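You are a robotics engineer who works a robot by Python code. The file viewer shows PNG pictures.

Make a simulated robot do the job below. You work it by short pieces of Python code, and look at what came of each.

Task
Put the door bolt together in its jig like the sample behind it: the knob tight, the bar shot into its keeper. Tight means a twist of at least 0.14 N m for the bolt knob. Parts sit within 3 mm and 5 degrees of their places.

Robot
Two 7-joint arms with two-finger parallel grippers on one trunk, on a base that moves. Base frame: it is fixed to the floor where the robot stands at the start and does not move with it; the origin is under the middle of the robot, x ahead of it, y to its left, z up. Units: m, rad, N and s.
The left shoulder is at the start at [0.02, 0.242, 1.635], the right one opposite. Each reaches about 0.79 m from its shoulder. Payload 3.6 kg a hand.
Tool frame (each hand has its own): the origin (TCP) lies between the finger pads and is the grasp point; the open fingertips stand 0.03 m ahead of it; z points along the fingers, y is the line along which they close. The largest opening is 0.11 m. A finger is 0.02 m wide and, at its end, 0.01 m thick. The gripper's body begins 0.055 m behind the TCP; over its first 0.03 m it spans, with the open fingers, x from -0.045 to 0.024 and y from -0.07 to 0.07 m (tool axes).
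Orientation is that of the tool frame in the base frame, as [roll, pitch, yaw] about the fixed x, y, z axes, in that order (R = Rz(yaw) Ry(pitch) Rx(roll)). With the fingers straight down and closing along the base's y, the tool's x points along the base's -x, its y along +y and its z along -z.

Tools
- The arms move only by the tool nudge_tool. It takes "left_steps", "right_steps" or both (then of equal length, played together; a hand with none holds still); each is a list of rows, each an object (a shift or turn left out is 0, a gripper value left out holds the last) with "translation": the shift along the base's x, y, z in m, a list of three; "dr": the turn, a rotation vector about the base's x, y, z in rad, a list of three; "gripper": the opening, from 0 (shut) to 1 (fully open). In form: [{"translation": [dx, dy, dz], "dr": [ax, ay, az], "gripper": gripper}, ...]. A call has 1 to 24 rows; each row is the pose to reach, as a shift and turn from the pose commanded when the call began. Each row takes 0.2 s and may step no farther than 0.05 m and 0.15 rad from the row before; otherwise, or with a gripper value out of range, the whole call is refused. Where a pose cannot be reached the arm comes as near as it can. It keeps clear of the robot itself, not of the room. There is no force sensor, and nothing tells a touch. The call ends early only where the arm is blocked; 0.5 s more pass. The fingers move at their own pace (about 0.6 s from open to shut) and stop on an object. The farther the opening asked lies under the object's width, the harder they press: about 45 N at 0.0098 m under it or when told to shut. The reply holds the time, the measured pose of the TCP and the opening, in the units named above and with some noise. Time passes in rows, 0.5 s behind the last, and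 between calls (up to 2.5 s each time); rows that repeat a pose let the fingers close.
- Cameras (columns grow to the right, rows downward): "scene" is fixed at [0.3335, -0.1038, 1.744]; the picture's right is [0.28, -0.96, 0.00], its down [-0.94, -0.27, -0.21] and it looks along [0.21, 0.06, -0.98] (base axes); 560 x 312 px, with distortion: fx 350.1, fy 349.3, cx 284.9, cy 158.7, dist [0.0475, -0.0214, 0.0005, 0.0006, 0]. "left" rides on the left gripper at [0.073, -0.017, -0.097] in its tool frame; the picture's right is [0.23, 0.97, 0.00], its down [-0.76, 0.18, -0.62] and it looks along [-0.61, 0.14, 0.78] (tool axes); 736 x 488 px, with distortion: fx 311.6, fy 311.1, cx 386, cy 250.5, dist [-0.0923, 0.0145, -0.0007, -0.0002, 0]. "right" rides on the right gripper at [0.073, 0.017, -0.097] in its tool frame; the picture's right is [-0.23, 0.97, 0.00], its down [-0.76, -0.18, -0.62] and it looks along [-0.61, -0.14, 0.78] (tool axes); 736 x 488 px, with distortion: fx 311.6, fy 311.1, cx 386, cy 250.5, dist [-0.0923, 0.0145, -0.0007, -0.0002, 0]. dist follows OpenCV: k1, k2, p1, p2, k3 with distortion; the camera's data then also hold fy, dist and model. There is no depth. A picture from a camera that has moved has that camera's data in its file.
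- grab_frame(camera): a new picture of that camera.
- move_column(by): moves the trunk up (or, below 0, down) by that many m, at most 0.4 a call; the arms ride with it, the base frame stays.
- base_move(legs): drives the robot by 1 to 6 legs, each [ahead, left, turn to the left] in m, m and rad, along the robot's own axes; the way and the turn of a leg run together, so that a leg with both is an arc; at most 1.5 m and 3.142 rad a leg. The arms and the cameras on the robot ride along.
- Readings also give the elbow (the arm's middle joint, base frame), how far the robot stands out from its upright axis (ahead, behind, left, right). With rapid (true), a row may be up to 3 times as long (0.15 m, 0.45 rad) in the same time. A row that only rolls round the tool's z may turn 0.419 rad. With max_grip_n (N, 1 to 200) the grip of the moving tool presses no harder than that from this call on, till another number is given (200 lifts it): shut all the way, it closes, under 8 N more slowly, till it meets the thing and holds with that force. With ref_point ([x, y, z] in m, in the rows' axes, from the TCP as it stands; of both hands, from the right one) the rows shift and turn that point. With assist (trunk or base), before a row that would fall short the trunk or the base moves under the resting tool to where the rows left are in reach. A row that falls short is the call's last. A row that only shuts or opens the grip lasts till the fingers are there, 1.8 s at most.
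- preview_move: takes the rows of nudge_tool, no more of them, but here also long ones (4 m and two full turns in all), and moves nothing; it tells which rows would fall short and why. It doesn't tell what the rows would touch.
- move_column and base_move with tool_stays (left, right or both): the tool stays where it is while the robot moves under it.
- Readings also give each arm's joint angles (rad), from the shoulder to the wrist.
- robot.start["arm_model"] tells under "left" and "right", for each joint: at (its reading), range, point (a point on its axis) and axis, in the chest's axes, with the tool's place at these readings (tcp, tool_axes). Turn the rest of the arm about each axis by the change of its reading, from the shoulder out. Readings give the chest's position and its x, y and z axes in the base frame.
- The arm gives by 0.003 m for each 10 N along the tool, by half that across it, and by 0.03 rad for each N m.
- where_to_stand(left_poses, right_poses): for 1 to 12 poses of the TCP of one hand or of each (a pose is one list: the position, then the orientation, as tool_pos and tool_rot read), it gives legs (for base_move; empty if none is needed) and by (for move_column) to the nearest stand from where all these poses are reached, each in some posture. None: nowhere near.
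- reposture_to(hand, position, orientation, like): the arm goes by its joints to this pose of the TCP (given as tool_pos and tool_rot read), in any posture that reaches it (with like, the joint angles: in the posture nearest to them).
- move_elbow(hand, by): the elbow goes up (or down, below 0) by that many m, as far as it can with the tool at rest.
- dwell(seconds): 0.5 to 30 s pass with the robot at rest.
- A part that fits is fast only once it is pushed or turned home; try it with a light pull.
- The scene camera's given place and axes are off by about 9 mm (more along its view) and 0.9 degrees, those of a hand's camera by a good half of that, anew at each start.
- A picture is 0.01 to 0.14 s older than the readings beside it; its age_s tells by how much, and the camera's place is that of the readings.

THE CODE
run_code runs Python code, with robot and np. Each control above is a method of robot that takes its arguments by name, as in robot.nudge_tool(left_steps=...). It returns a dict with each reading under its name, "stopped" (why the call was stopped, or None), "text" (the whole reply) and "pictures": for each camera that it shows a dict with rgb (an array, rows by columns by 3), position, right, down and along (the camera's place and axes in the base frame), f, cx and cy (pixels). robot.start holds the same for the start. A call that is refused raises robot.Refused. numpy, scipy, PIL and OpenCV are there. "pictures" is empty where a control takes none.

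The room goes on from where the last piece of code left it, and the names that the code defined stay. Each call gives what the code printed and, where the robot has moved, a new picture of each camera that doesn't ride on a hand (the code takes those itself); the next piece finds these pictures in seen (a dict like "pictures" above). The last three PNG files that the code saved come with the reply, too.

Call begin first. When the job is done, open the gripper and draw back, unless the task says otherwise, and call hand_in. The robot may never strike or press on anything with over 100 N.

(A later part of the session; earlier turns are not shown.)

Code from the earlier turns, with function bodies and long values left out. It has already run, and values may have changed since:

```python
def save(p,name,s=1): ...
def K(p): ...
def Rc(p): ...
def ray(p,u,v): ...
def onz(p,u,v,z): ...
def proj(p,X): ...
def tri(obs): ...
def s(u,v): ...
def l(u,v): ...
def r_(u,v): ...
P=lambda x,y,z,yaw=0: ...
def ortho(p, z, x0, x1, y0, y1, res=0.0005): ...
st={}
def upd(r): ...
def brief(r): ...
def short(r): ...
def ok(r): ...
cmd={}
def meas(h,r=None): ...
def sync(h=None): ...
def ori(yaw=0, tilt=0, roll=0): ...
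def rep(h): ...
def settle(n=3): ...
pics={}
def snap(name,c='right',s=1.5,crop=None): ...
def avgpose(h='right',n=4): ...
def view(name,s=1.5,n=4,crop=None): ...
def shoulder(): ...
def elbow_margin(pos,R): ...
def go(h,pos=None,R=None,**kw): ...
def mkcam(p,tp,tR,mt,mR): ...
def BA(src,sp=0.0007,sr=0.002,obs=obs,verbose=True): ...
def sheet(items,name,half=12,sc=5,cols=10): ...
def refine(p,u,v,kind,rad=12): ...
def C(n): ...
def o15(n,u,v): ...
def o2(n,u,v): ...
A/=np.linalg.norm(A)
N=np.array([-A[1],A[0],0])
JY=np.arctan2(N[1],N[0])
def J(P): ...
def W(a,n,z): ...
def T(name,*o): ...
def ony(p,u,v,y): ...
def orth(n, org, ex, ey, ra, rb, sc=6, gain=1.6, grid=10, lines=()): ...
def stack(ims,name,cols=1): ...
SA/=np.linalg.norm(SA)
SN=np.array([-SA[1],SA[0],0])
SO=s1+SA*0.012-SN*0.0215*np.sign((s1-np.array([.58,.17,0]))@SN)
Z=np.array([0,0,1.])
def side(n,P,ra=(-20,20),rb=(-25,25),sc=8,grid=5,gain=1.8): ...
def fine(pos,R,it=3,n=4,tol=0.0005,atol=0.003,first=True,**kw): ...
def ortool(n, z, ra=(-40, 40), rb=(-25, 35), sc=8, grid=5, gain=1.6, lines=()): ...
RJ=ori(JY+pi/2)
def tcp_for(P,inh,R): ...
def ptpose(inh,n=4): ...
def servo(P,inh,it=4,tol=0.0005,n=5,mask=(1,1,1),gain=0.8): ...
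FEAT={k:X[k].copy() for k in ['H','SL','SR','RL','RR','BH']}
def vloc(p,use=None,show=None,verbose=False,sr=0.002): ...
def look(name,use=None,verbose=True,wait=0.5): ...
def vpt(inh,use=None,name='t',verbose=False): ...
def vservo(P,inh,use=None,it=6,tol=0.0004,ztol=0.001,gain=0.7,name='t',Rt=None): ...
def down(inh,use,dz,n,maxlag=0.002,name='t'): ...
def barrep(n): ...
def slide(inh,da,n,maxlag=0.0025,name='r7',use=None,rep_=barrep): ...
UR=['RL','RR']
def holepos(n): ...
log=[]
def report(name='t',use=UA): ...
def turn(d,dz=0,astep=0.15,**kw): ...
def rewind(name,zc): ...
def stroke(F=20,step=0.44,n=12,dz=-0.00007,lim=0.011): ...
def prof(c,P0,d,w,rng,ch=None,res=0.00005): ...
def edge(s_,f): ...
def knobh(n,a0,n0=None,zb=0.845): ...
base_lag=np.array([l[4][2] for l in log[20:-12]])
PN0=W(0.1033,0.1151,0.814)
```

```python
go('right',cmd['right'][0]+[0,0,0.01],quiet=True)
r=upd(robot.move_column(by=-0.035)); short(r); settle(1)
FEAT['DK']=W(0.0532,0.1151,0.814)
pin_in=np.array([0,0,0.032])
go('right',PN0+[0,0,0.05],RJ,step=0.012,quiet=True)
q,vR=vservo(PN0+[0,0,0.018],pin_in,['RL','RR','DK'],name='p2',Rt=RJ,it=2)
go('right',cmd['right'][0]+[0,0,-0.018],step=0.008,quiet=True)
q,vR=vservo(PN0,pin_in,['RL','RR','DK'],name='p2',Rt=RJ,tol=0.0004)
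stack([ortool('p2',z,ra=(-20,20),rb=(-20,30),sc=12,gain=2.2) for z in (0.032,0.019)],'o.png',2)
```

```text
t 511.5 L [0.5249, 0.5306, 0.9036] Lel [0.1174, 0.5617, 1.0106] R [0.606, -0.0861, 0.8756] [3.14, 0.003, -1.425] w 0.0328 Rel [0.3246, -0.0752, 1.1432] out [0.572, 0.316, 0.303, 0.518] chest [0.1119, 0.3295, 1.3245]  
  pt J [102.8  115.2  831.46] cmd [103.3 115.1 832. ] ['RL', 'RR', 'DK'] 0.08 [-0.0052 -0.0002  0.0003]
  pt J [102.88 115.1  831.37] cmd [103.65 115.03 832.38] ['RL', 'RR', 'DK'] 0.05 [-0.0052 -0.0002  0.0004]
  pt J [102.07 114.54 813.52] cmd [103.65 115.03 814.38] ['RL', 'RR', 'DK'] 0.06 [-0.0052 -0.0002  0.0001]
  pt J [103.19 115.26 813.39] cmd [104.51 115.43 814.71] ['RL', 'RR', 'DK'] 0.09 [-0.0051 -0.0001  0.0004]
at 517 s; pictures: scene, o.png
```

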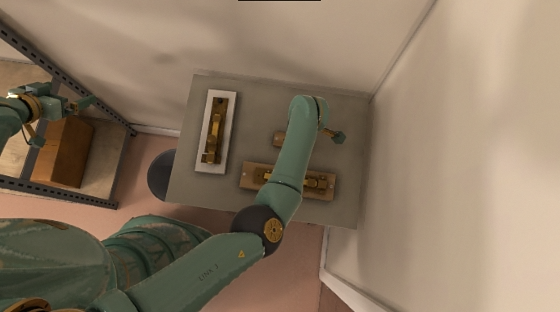

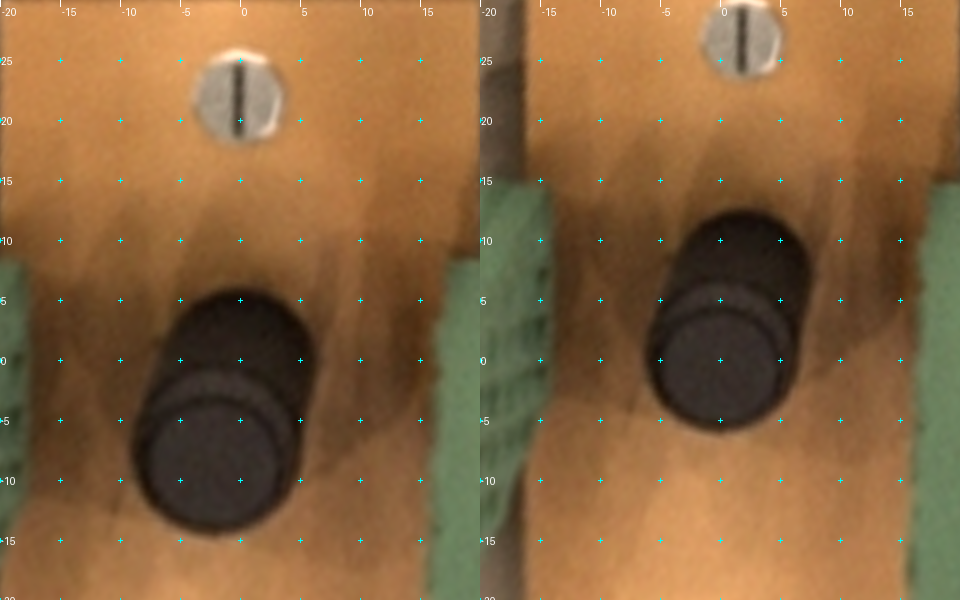

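```python
URK=['RL','RR','DK']
go('right',grip=0.16,hold=1,quiet=True)
go('right',grip=0.0,hold=5,max_grip_n=35)
vpg,vRg=look('p3',URK); print(vRg.inv().apply(PN0-vpg))
q0=vpg.copy();c0=cmd['right'][0].copy()
for i in range(6):
    go('right',cmd['right'][0]+[0,0,0.003],quiet=True); q,_=look('p4',URK,verbose=False); lag=(cmd['right'][0]-c0)[2]-(q-q0)[2]; print(np.round(J(q)*1000,2),round(lag*1000,1),st['right_gripper_width'])
    if lag>0.003: break
stack([ortool(n,0.0314,ra=(-20,20),rb=(-20,30),sc=12,gain=2.2) for n in ['p3','p4']],'o.png',2)
```

```text
right t 519.5 pos [ 0.6067 -0.0852  0.8455] err mm [-0.2 -0.2 -1.2] rot err [-0.005  0.002 -0.002] w 0.0113 elbow [0.3369, -0.058, 1.135] j7 [-1.524, -1.283]
   vloc ['RR'] corr a,n,z [-0.65  0.65  0.33] [ 0. -0.  0.] rms 0.02
[-0.0008  0.0007  0.0318]
[103.71 115.83 849.75] -0.9 0.0113
[102.86 115.64 852.4 ] -0.6 0.0113
[102.92 115.86 854.49] 0.3 0.0113
[103.12 115.4  857.85] -0.0 0.0113
[103.27 115.8  861.42] -0.6 0.0113
[103.47 115.11 863.68] 0.2 0.0113
at 526 s; pictures: scene, o.png
```

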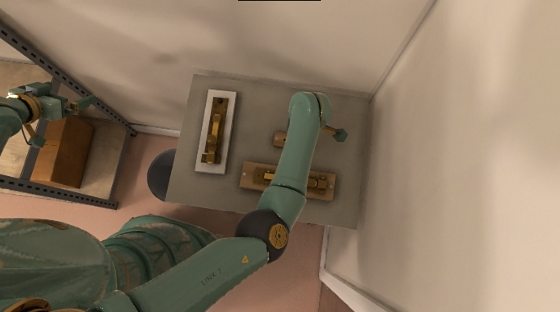

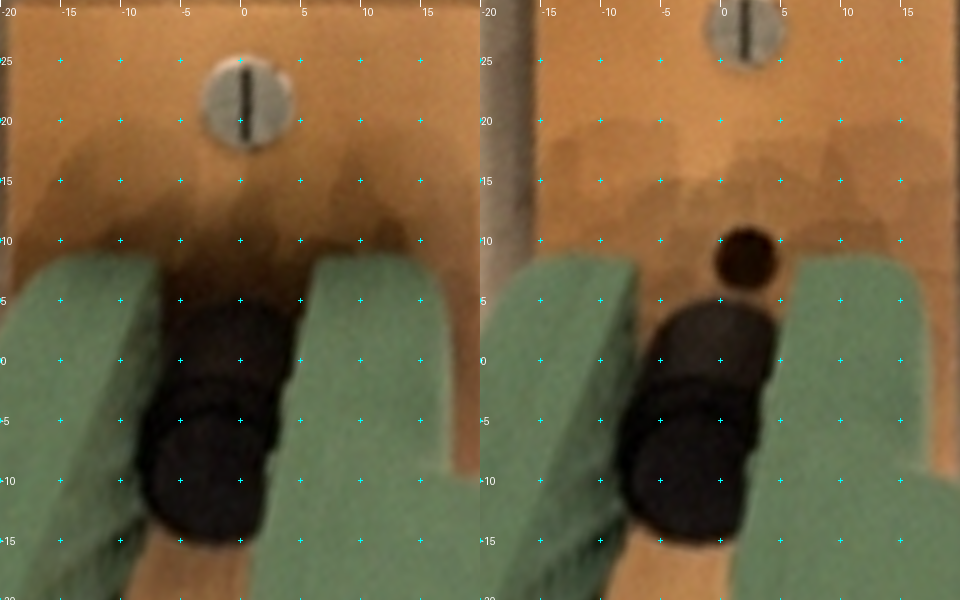

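```python
pin_in=np.array([-0.0009,0,0.0318]); H0=W(0,0,0.833)
go('right',cmd['right'][0]+[0,0,0.06],step=0.015,quiet=True)
go('right',tcp_for(H0+[0,0,0.06],pin_in,RJ),RJ)
go('right',tcp_for(H0+[0,0,0.020],pin_in,RJ),RJ,step=0.012)
look('p5',['H','RL','DK']); save(pics['p5'],'p5.png',1.5)
q,vR=vservo(H0+[0,0,0.020],pin_in,['H','RL','DK'],name='p5',Rt=RJ,tol=0.0004)
orth('p5',H0,A,N,(-30,30),(-25,25),sc=12,grid=5,gain=2).save('o.png')
```

```text
right t 529.6 pos [0.4792 0.0013 0.9244] err mm [ 1.5  0.4 -0.4] rot err [-0.005  0.002 -0.002] w 0.0113 elbow [0.2338, -0.1481, 1.1436] j7 [-1.852, -0.497]
right t 530.7 pos [0.4791 0.0036 0.8827] err mm [ 1.4  2.7 -2.1] rot err [-0.005  0.002 -0.002] w 0.0113 elbow [0.2296, -0.1358, 1.1268] j7 [-1.745, -0.59]
   vloc ['H', 'RL', 'DK'] corr a,n,z [ 0.94 -0.71  0.21] [-0.0001 -0.001   0.0014] rms 0.13
  pt J [ -1.24   0.9  851.38] cmd [ -0.   0. 853.] ['H', 'RL', 'DK'] 0.14 [-0.0054  0.0009 -0.0007]
  pt J [  0.2    0.26 853.1 ] cmd [  0.87  -0.63 854.13] ['H', 'RL', 'DK'] 0.11 [-0.005   0.0013  0.0001]
at 533 s; pictures: scene, p5.png, o.png
```

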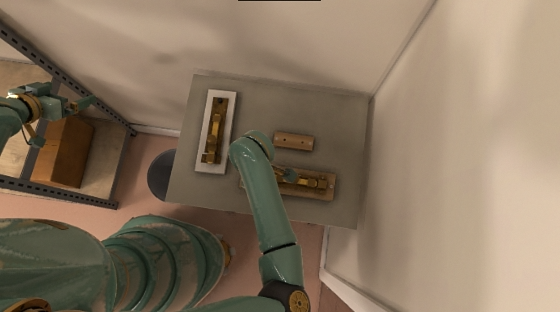

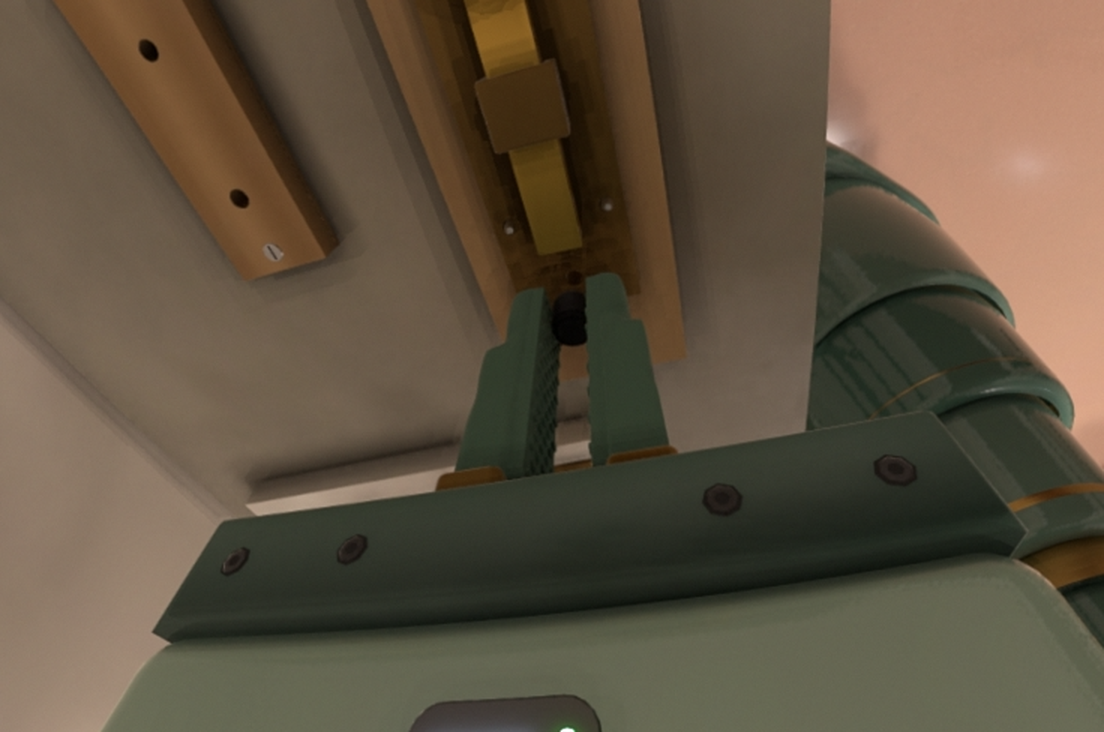

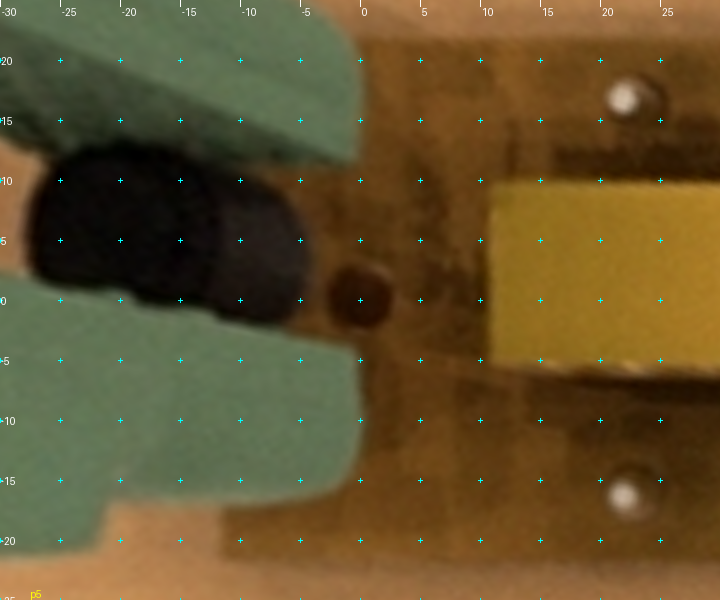

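```python
c=C('p5'); u,v=proj(c,PN0)[0]; u,v,ok_=refine(pics['p5'],u,v,'dark',12); FEAT['DP']=onz(c,u,v,0.814); print(J(FEAT['DP'])*1000,ok_)
UP=['RL','DK','DP']
print(J(vpt(pin_in,UP)[0])*1000)
go('right',cmd['right'][0]+[0,0,-0.012],step=0.006,quiet=True)
q,vR=vservo(H0+[0,0,0.008]+N*0.0001,pin_in,UP,name='p6',Rt=RJ,tol=0.0004)
q=down(pin_in,UP,0.0015,8,maxlag=0.0028,name='p7')
stack([ortool(n,0.0314,ra=(-20,20),rb=(-20,30),sc=12,gain=2.5) for n in ['p6','p7']],'o.png',2)
```

```text
[103.4181 115.195  814.    ] True
[ -0.1446   0.3505 853.306 ]
  pt J [ -1.81  -0.5  840.79] cmd [  0.87  -0.63 842.13] ['RL', 'DK', 'DP'] 0.07 [-0.0056  0.0017 -0.002 ]
  pt J [  0.4    0.03 841.51] cmd [  2.14  -0.21 842.28] ['RL', 'DK', 'DP'] 0.09 [-0.0058  0.0018 -0.0019]
  pt J [  0.51   0.33 841.08] cmd [  1.86  -0.16 841.93] ['RL', 'DK', 'DP'] 0.09 [-0.0058  0.0018 -0.0019]
  pt J [  0.48   0.27 841.05] cmd [  1.5   -0.32 841.87] ['RL', 'DK', 'DP'] 0.09 [-0.0058  0.0018 -0.0018]
  pt J [ -0.37   0.38 840.72] cmd [  1.16  -0.44 841.84] ['RL', 'DK', 'DP'] 0.09 [-0.0056  0.0018 -0.0018]
  pt J [  0.07  -0.17 839.79] lag 0.53 ['RL', 'DK', 'DP'] [-0.0055  0.002  -0.0018] w 0.0113
  pt J [ -0.03   0.13 838.56] lag 0.8 ['RL', 'DK', 'DP'] [-0.0055  0.0019 -0.0019] w 0.0113
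  pt J [  0.17  -0.9  836.01] lag -0.25 ['RL', 'DK', 'DP'] [-0.004   0.002  -0.0016] w 0.0113
  pt J [  0.05  -0.55 834.18] lag -0.58 ['RL', 'DK', 'DP'] [-0.0055  0.0018 -0.0018] w 0.0113
  pt J [  0.08  -0.5  834.31] lag 1.05 ['RL', 'DK', 'DP'] [-0.0056  0.0018 -0.0018] w 0.0113
  pt J [  0.07  -0.16 832.26] lag 0.5 ['RL', 'DK', 'DP'] [-0.0056  0.0019 -0.0017] w 0.0113
  pt J [ -0.21  -0.4  832.16] lag 1.9 ['RL', 'DK', 'DP'] [-0.0036  0.0001 -0.0015] w 0.0113
  pt J [ -0.25  -0.38 832.14] lag 3.38 ['RL', 'DK', 'DP'] [-0.0034  0.0002 -0.0017] w 0.0113
at 547 s; pictures: scene, o.png
```

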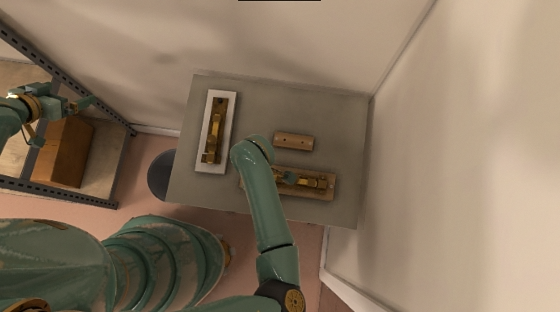

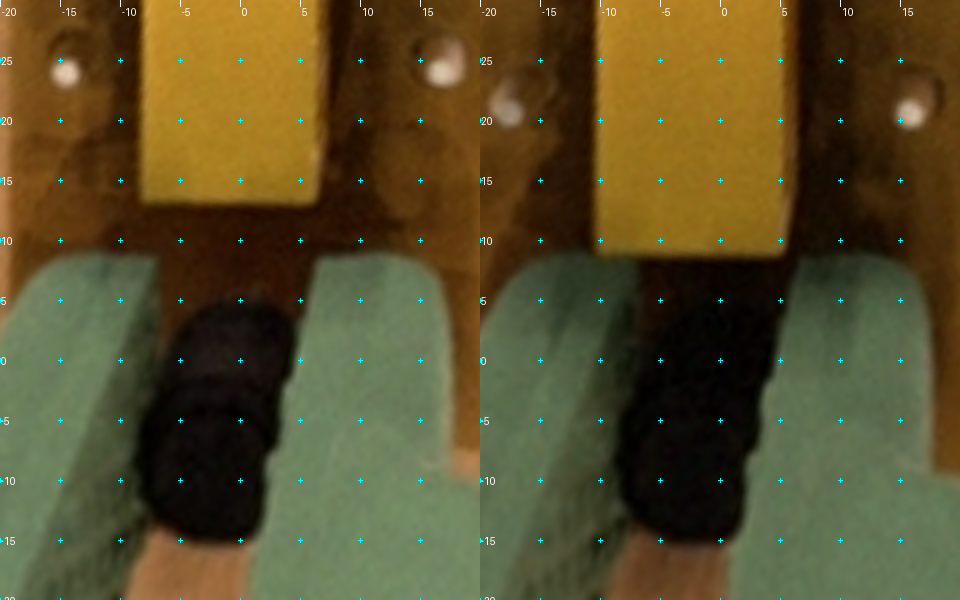

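```python
q=down(pin_in,UP,0.0015,2,maxlag=0.004,name='p8')
def rp():
    q,_=vpt(pin_in,UP,'p8'); print(np.round(J(q)*1000,2),'cmd z %.1f'%((cmd['right'][0]+cmd['right'][1].apply(pin_in))[2]*1000))
for dz in (0.006,0.0015,0.0015):
    go('right',cmd['right'][0]+[0,0,dz],quiet=True,step=0.003); rp()
```

```text
pt J [ -0.26  -0.42 832.14] lag 1.35 ['RL', 'DK', 'DP'] [-0.0031 -0.001  -0.0017] w 0.0113
  pt J [ -0.24  -0.35 832.08] lag 2.79 ['RL', 'DK', 'DP'] [-0.0032 -0.001  -0.0016] w 0.0113
[ -0.2   -0.39 832.06] cmd z 832.8
[ -0.13  -0.19 833.1 ] cmd z 834.3
[  0.04  -0.56 834.7 ] cmd z 835.8
at 552 s; pictures: scene
```

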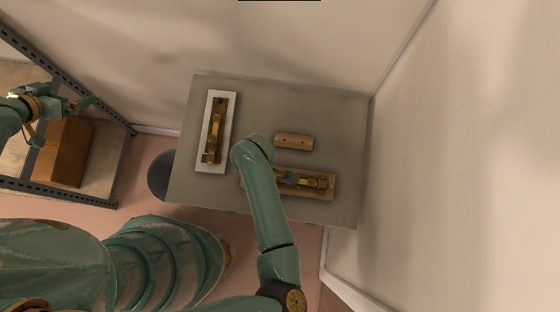

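```python
for dz in (-0.002,-0.002,-0.0025):
    go('right',cmd['right'][0]+[0,0,dz],quiet=True,step=0.003); rp()
go('right',cmd['right'][0]+[0,0,0.0028],quiet=True); rp()
go('right',grip=0.24,hold=3,quiet=True)
go('right',cmd['right'][0]+[0,0,0.055],step=0.012,quiet=True)
r=upd(robot.move_column(by=0.035)); short(r); settle(1)
go('right',[0.487,-0.075,0.925],ori(JY),grip=0.7)
look('s2',['SL','SR','RL','RR','DK','DP']); save(pics['s2'],'s2.png',1.5)
stack([orth('s2',W(0,0,z),A,N,(-20,200),(-32,32),sc=6) for z in (0.845,)],'o.png')
```

```text
[  0.13  -0.35 832.81] cmd z 833.8
[  0.04  -0.34 832.16] cmd z 831.8
[  0.27  -0.5  832.08] cmd z 829.3
[  0.2    0.08 832.16] cmd z 832.1
t 559.8 L [0.524, 0.5302, 0.9388] Lel [0.1191, 0.5614, 1.0456] R [0.4761, 0.0012, 0.9525] [3.141, -0.002, -1.428] w 0.0267 Rel [0.2439, -0.1587, 1.2063] out [0.46, 0.316, 0.303, 0.566] chest [0.1069, 0.3288, 1.3575]  
right t 564.3 pos [ 0.488  -0.0744  0.9244] err mm [ 1.   0.6 -0.6] rot err [0.002 0.003 0.001] w 0.0767 elbow [0.2323, -0.1692, 1.2117] j7 [-1.525, 0.74]
   vloc ['SL', 'SR', 'RL', 'RR', 'DK', 'DP'] corr a,n,z [ 0.62 -0.79  0.42] [-0.0006 -0.0007  0.0011] rms 0.1
at 565 s; pictures: scene, s2.png, o.png
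```

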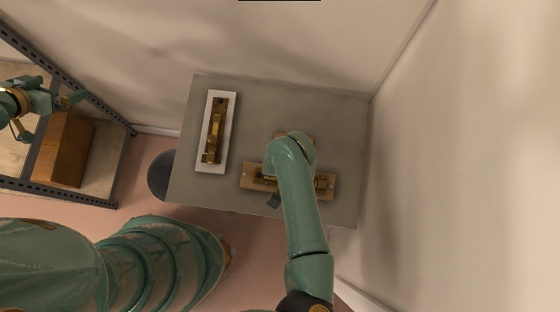

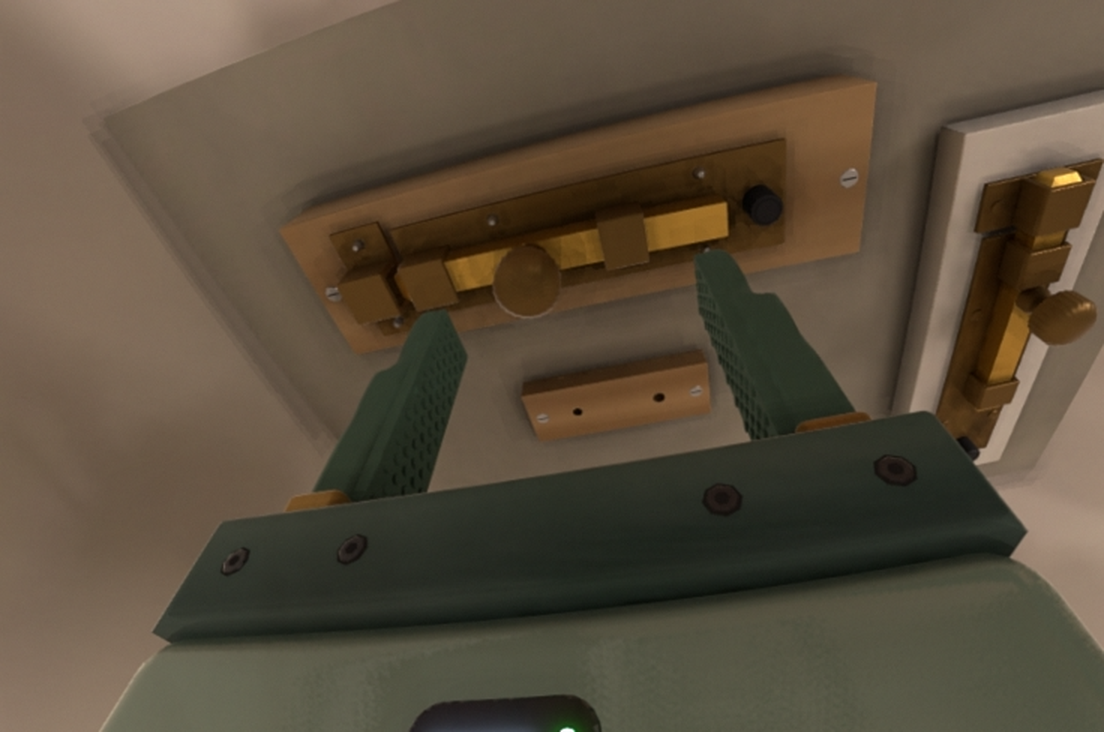

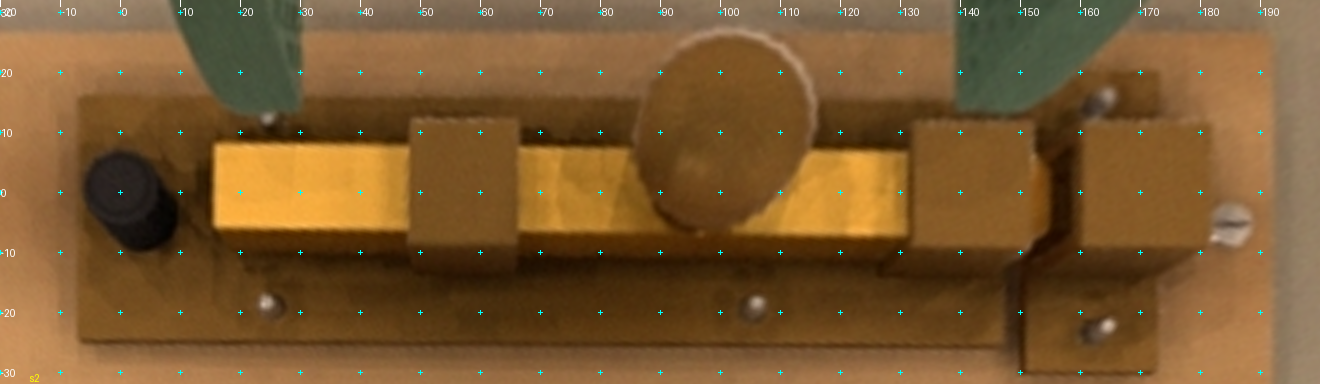

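```python
US=['SL','SR','RL','RR','DK','DP']; R0J=ori(JY)
go('right',W(0.095,0,0.91),R0J,grip=0.3,step=0.015,quiet=True)
go('right',W(0.095,0,0.8865),R0J,step=0.008,quiet=True)
def rearend(n):
    s_,f=prof(C(n),W(0,0,0.845),A,[N*x for x in (-0.003,0,0.003)],(0.010,0.0465)); return edge(s_,f[:,1])*1000
def rs(n='u'):
    vp,vR=look(n,US,verbose=False); lag=(cmd['right'][0]-vp)@A
    print(np.round(J(vp)*1000,1),'lag %.1f'%(lag*1000),'bar rear %.1f'%rearend(n),pics[n]['used'],st['right_gripper_width']); return lag
rs()
for i in range(7):
    go('right',cmd['right'][0]+A*0.004,quiet=True,step=0.002)
    if rs()>0.0025: break
save(pics['u'],'u.png',1.5)
```

```text
[ 95.    0.2 886.2] lag -0.0 bar rear 15.6 ['SL', 'SR', 'RL', 'RR', 'DP'] 0.0326
[ 99.1   1.1 886.6] lag -0.1 bar rear 15.6 ['SL', 'SR', 'RL', 'RR', 'DP'] 0.0326
[103.8   1.1 886.7] lag -0.8 bar rear 20.2 ['SL', 'SR', 'RL', 'RR', 'DP'] 0.0329
[107.6   0.6 888.1] lag -0.6 bar rear 23.8 ['SL', 'SR', 'RL', 'RR', 'DP'] 0.0329
[111.1   0.2 888.6] lag -0.1 bar rear 27.4 ['SL', 'SR', 'RL', 'RR', 'DP'] 0.0329
[115.8   0.4 886.9] lag -0.8 bar rear 32.2 ['SL', 'SR', 'RL', 'RR', 'DK'] 0.0324
[119.8   0.3 887.5] lag -0.8 bar rear 36.2 ['SL', 'SR', 'RL', 'RR', 'DK'] 0.0328
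[123.6  -0.8 887.5] lag -0.6 bar rear 39.9 ['SL', 'SR', 'RL', 'RR', 'DK'] 0.0328
at 576 s; pictures: scene, u.png
```

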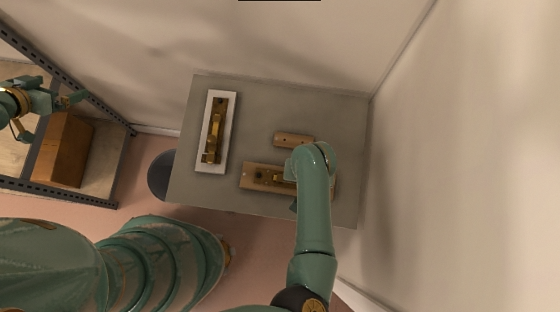

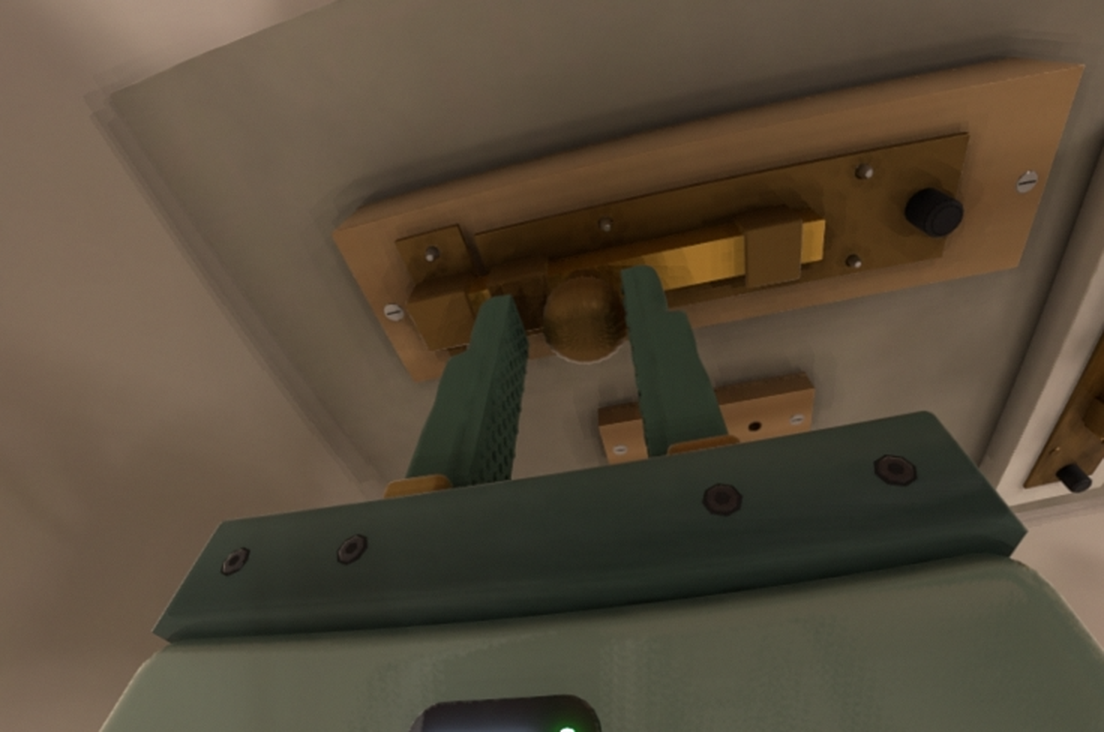

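```python
prev=rearend('u')
for i in range(5):
    go('right',cmd['right'][0]+A*0.0014,quiet=True,step=0.001)
    lag=rs(); re=rearend('u')
    if lag>0.0012 and re-prev<0.3: break
    prev=re
go('right',cmd['right'][0]-A*0.004,quiet=True,step=0.002); rs()
go('right',grip=0.5,hold=2,quiet=True)
go('right',cmd['right'][0]+[0,0,0.04],step=0.012,quiet=True)
go('right',[0.50,-0.085,0.93],R0J,grip=1.0,quiet=True)
look('s3',US); save(pics['s3'],'s3.png',1.5); print(rearend('s3'))
stack([orth('s3',W(0,0,0.845),A,N,(-20,200),(-32,32),sc=6),orth('b8',SO-SA*0.002+[0,0,0.8312],SA,SN,(-20,200),(-32,32),sc=6)],'o.png')
```

```text
[124.8  -1.2 887.5] lag -0.4 bar rear 41.2 ['SL', 'SR', 'RL', 'RR', 'DK'] 0.0328
[126.3  -1.6 887.1] lag -0.5 bar rear 42.6 ['SL', 'SR', 'RL', 'RR', 'DK'] 0.0328
[127.8  -0.1 886.5] lag -0.6 bar rear 43.8 ['SL', 'SR', 'RL', 'RR', 'DK'] 0.0328
[128.   -0.2 886.8] lag 0.6 bar rear 43.7 ['SL', 'SR', 'RL', 'RR', 'DK'] 0.0332
[128.3  -0.5 886.8] lag 1.7 bar rear 43.8 ['SL', 'SR', 'RL', 'RR', 'DK'] 0.0335
[127.8  -0.4 886.5] lag -1.8 bar rear 43.9 ['SL', 'SR', 'RL', 'RR', 'DK'] 0.0329
   vloc ['SL', 'SR', 'RL', 'RR', 'DK', 'DP'] corr a,n,z [-0.42  0.98 -0.55] [ 0.0001 -0.0006  0.0007] rms 0.13
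43.6777092001592
at 587 s; pictures: scene, s3.png, o.png
```

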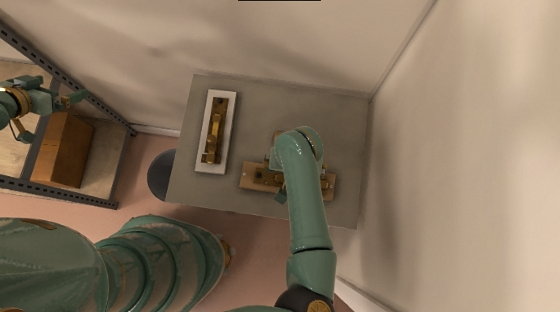

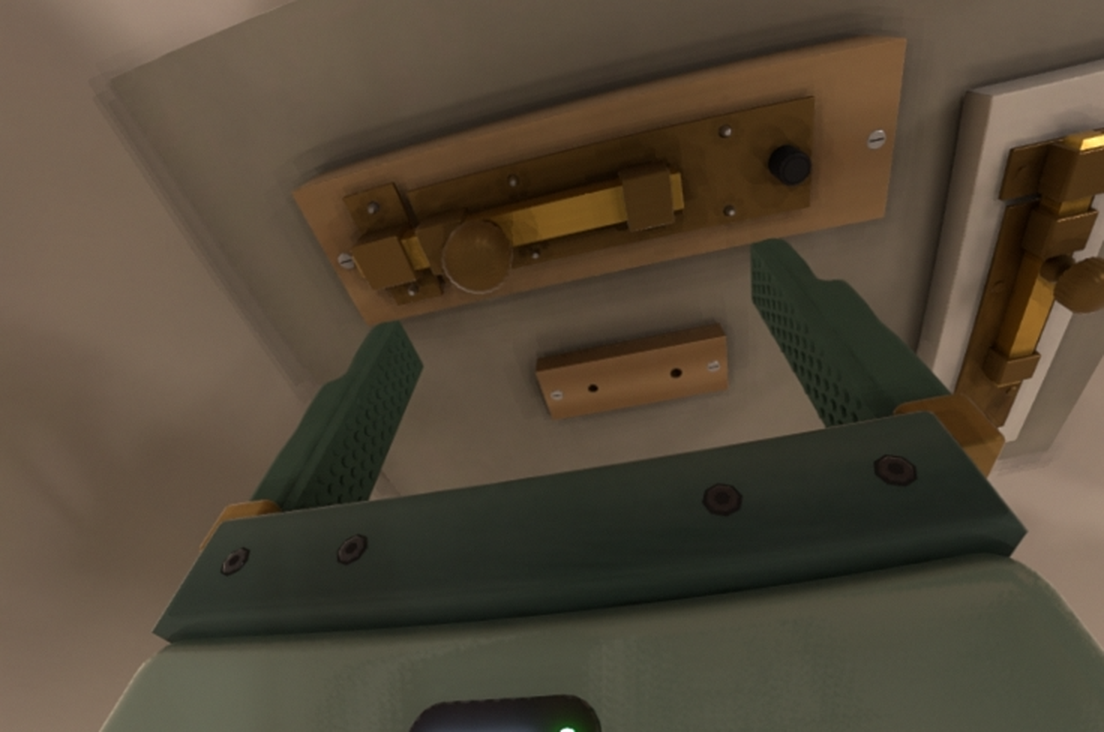

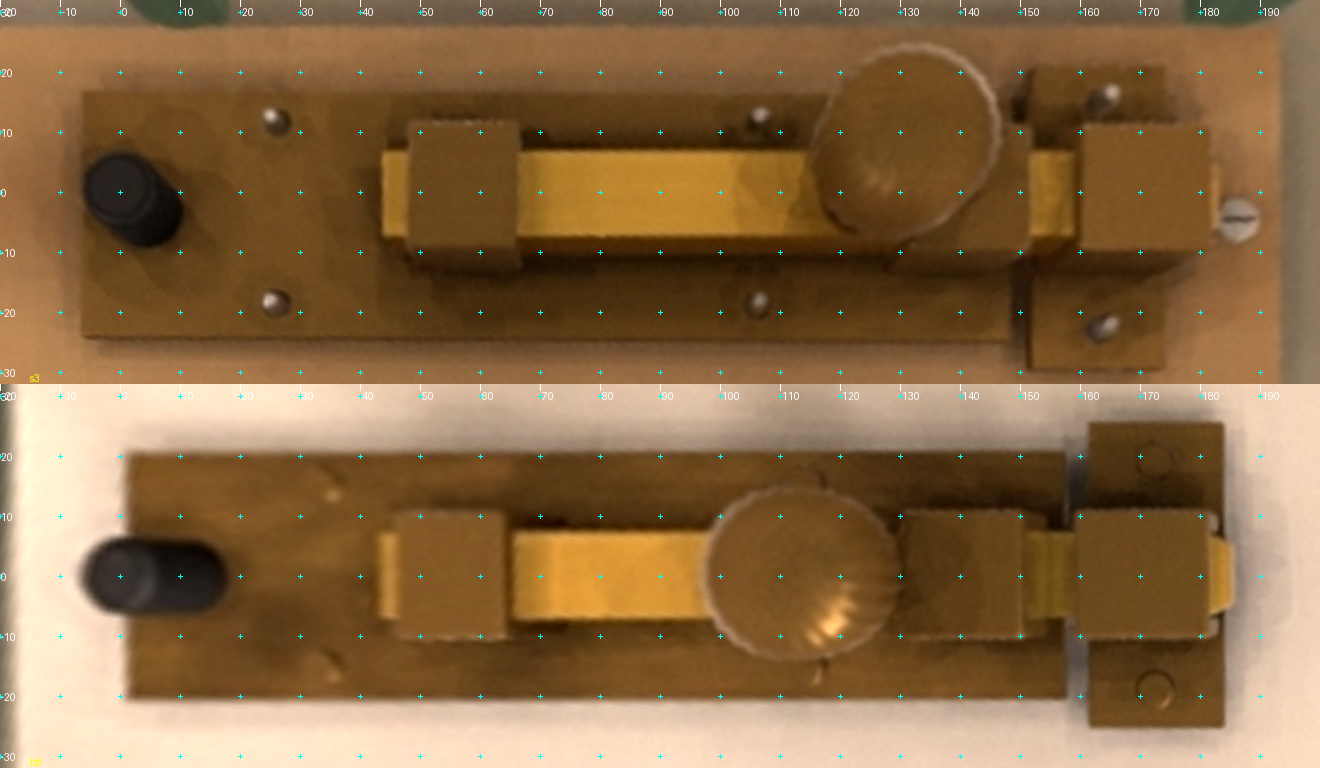

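```python
go('right',[0.48,-0.02,0.94],R0J,quiet=True)
go('right',[0.455,-0.02,0.92],ori(JY,0.45))
look('f1',US); save(pics['f1'],'f1.png',1.5)
stack([side('f1',W(0,0,0.833),rb=(-10,40)),side('f1',W(0.1232,0,0.845),rb=(-10,40)),orth('f1',W(0.1693,-0.027,0.830),A,Z,(-20,20),(-10,40),sc=8,grid=5,gain=1.8),side('f1',SO+SA*0.1215+[0,0,0.8312],rb=(-10,40))],'o.png',4)
go('right',[0.46,0.03,0.99],ori(JY,0.3))
```

```text
right t 589.8 pos [ 0.4565 -0.0198  0.9201] err mm [1.5 0.2 0.1] rot err [-0.003  0.002  0.003] w 0.1097 elbow [0.1695, -0.1921, 1.2239] j7 [-0.958, 1.035]
   vloc ['SL', 'RL', 'RR', 'DK', 'DP'] corr a,n,z [-0.78  0.31  0.21] [ 0.0001 -0.0004  0.0003] rms 0.09
right t 591.5 pos [0.4586 0.0293 0.9889] err mm [-1.4 -0.7 -1.1] rot err [-0.005 -0.005  0.002] w 0.1097 elbow [0.2008, -0.1801, 1.2207] j7 [-1.478, 1.208]
at 591 s; pictures: scene, f1.png, o.png
```

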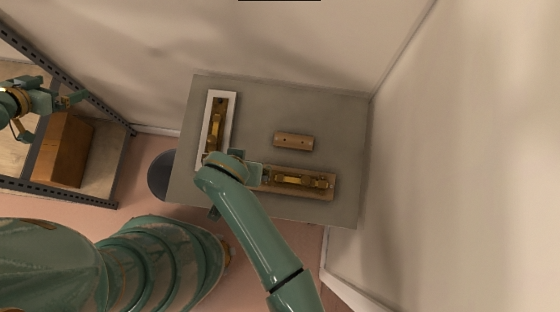

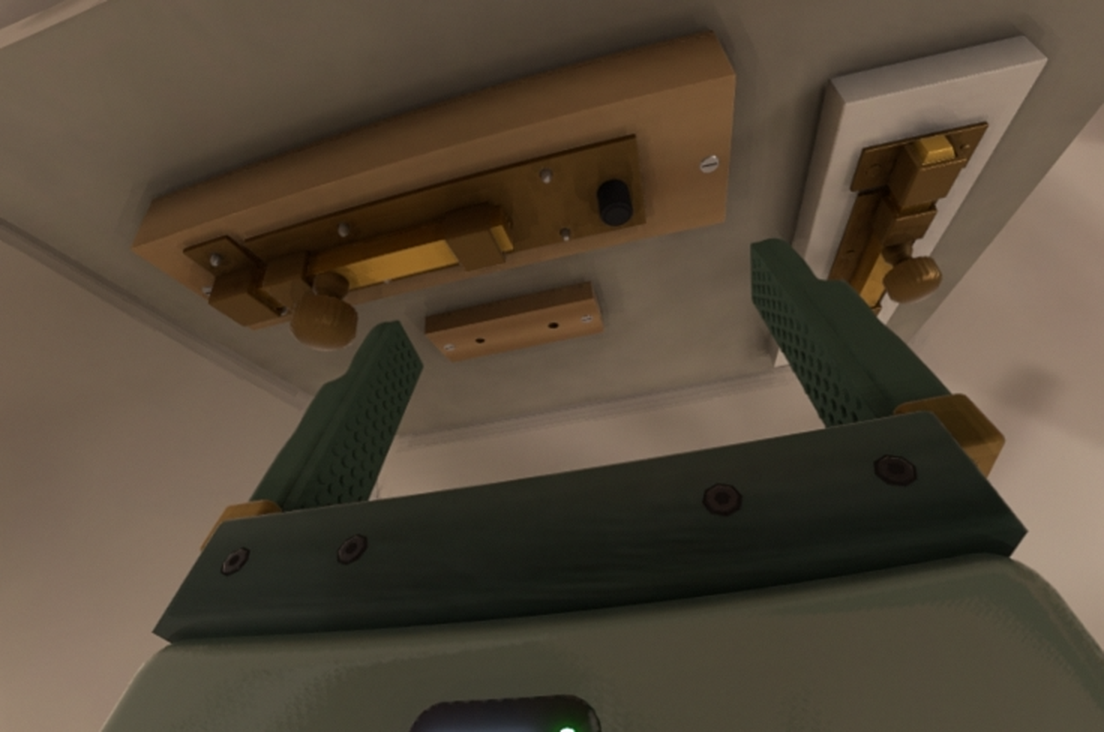

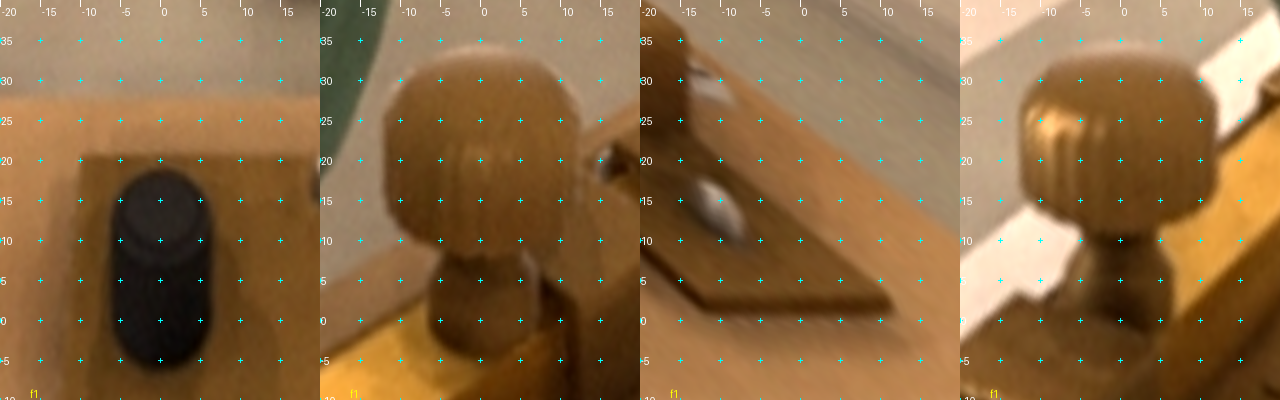

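Request:
hand_in()

```text
Handed in.
```

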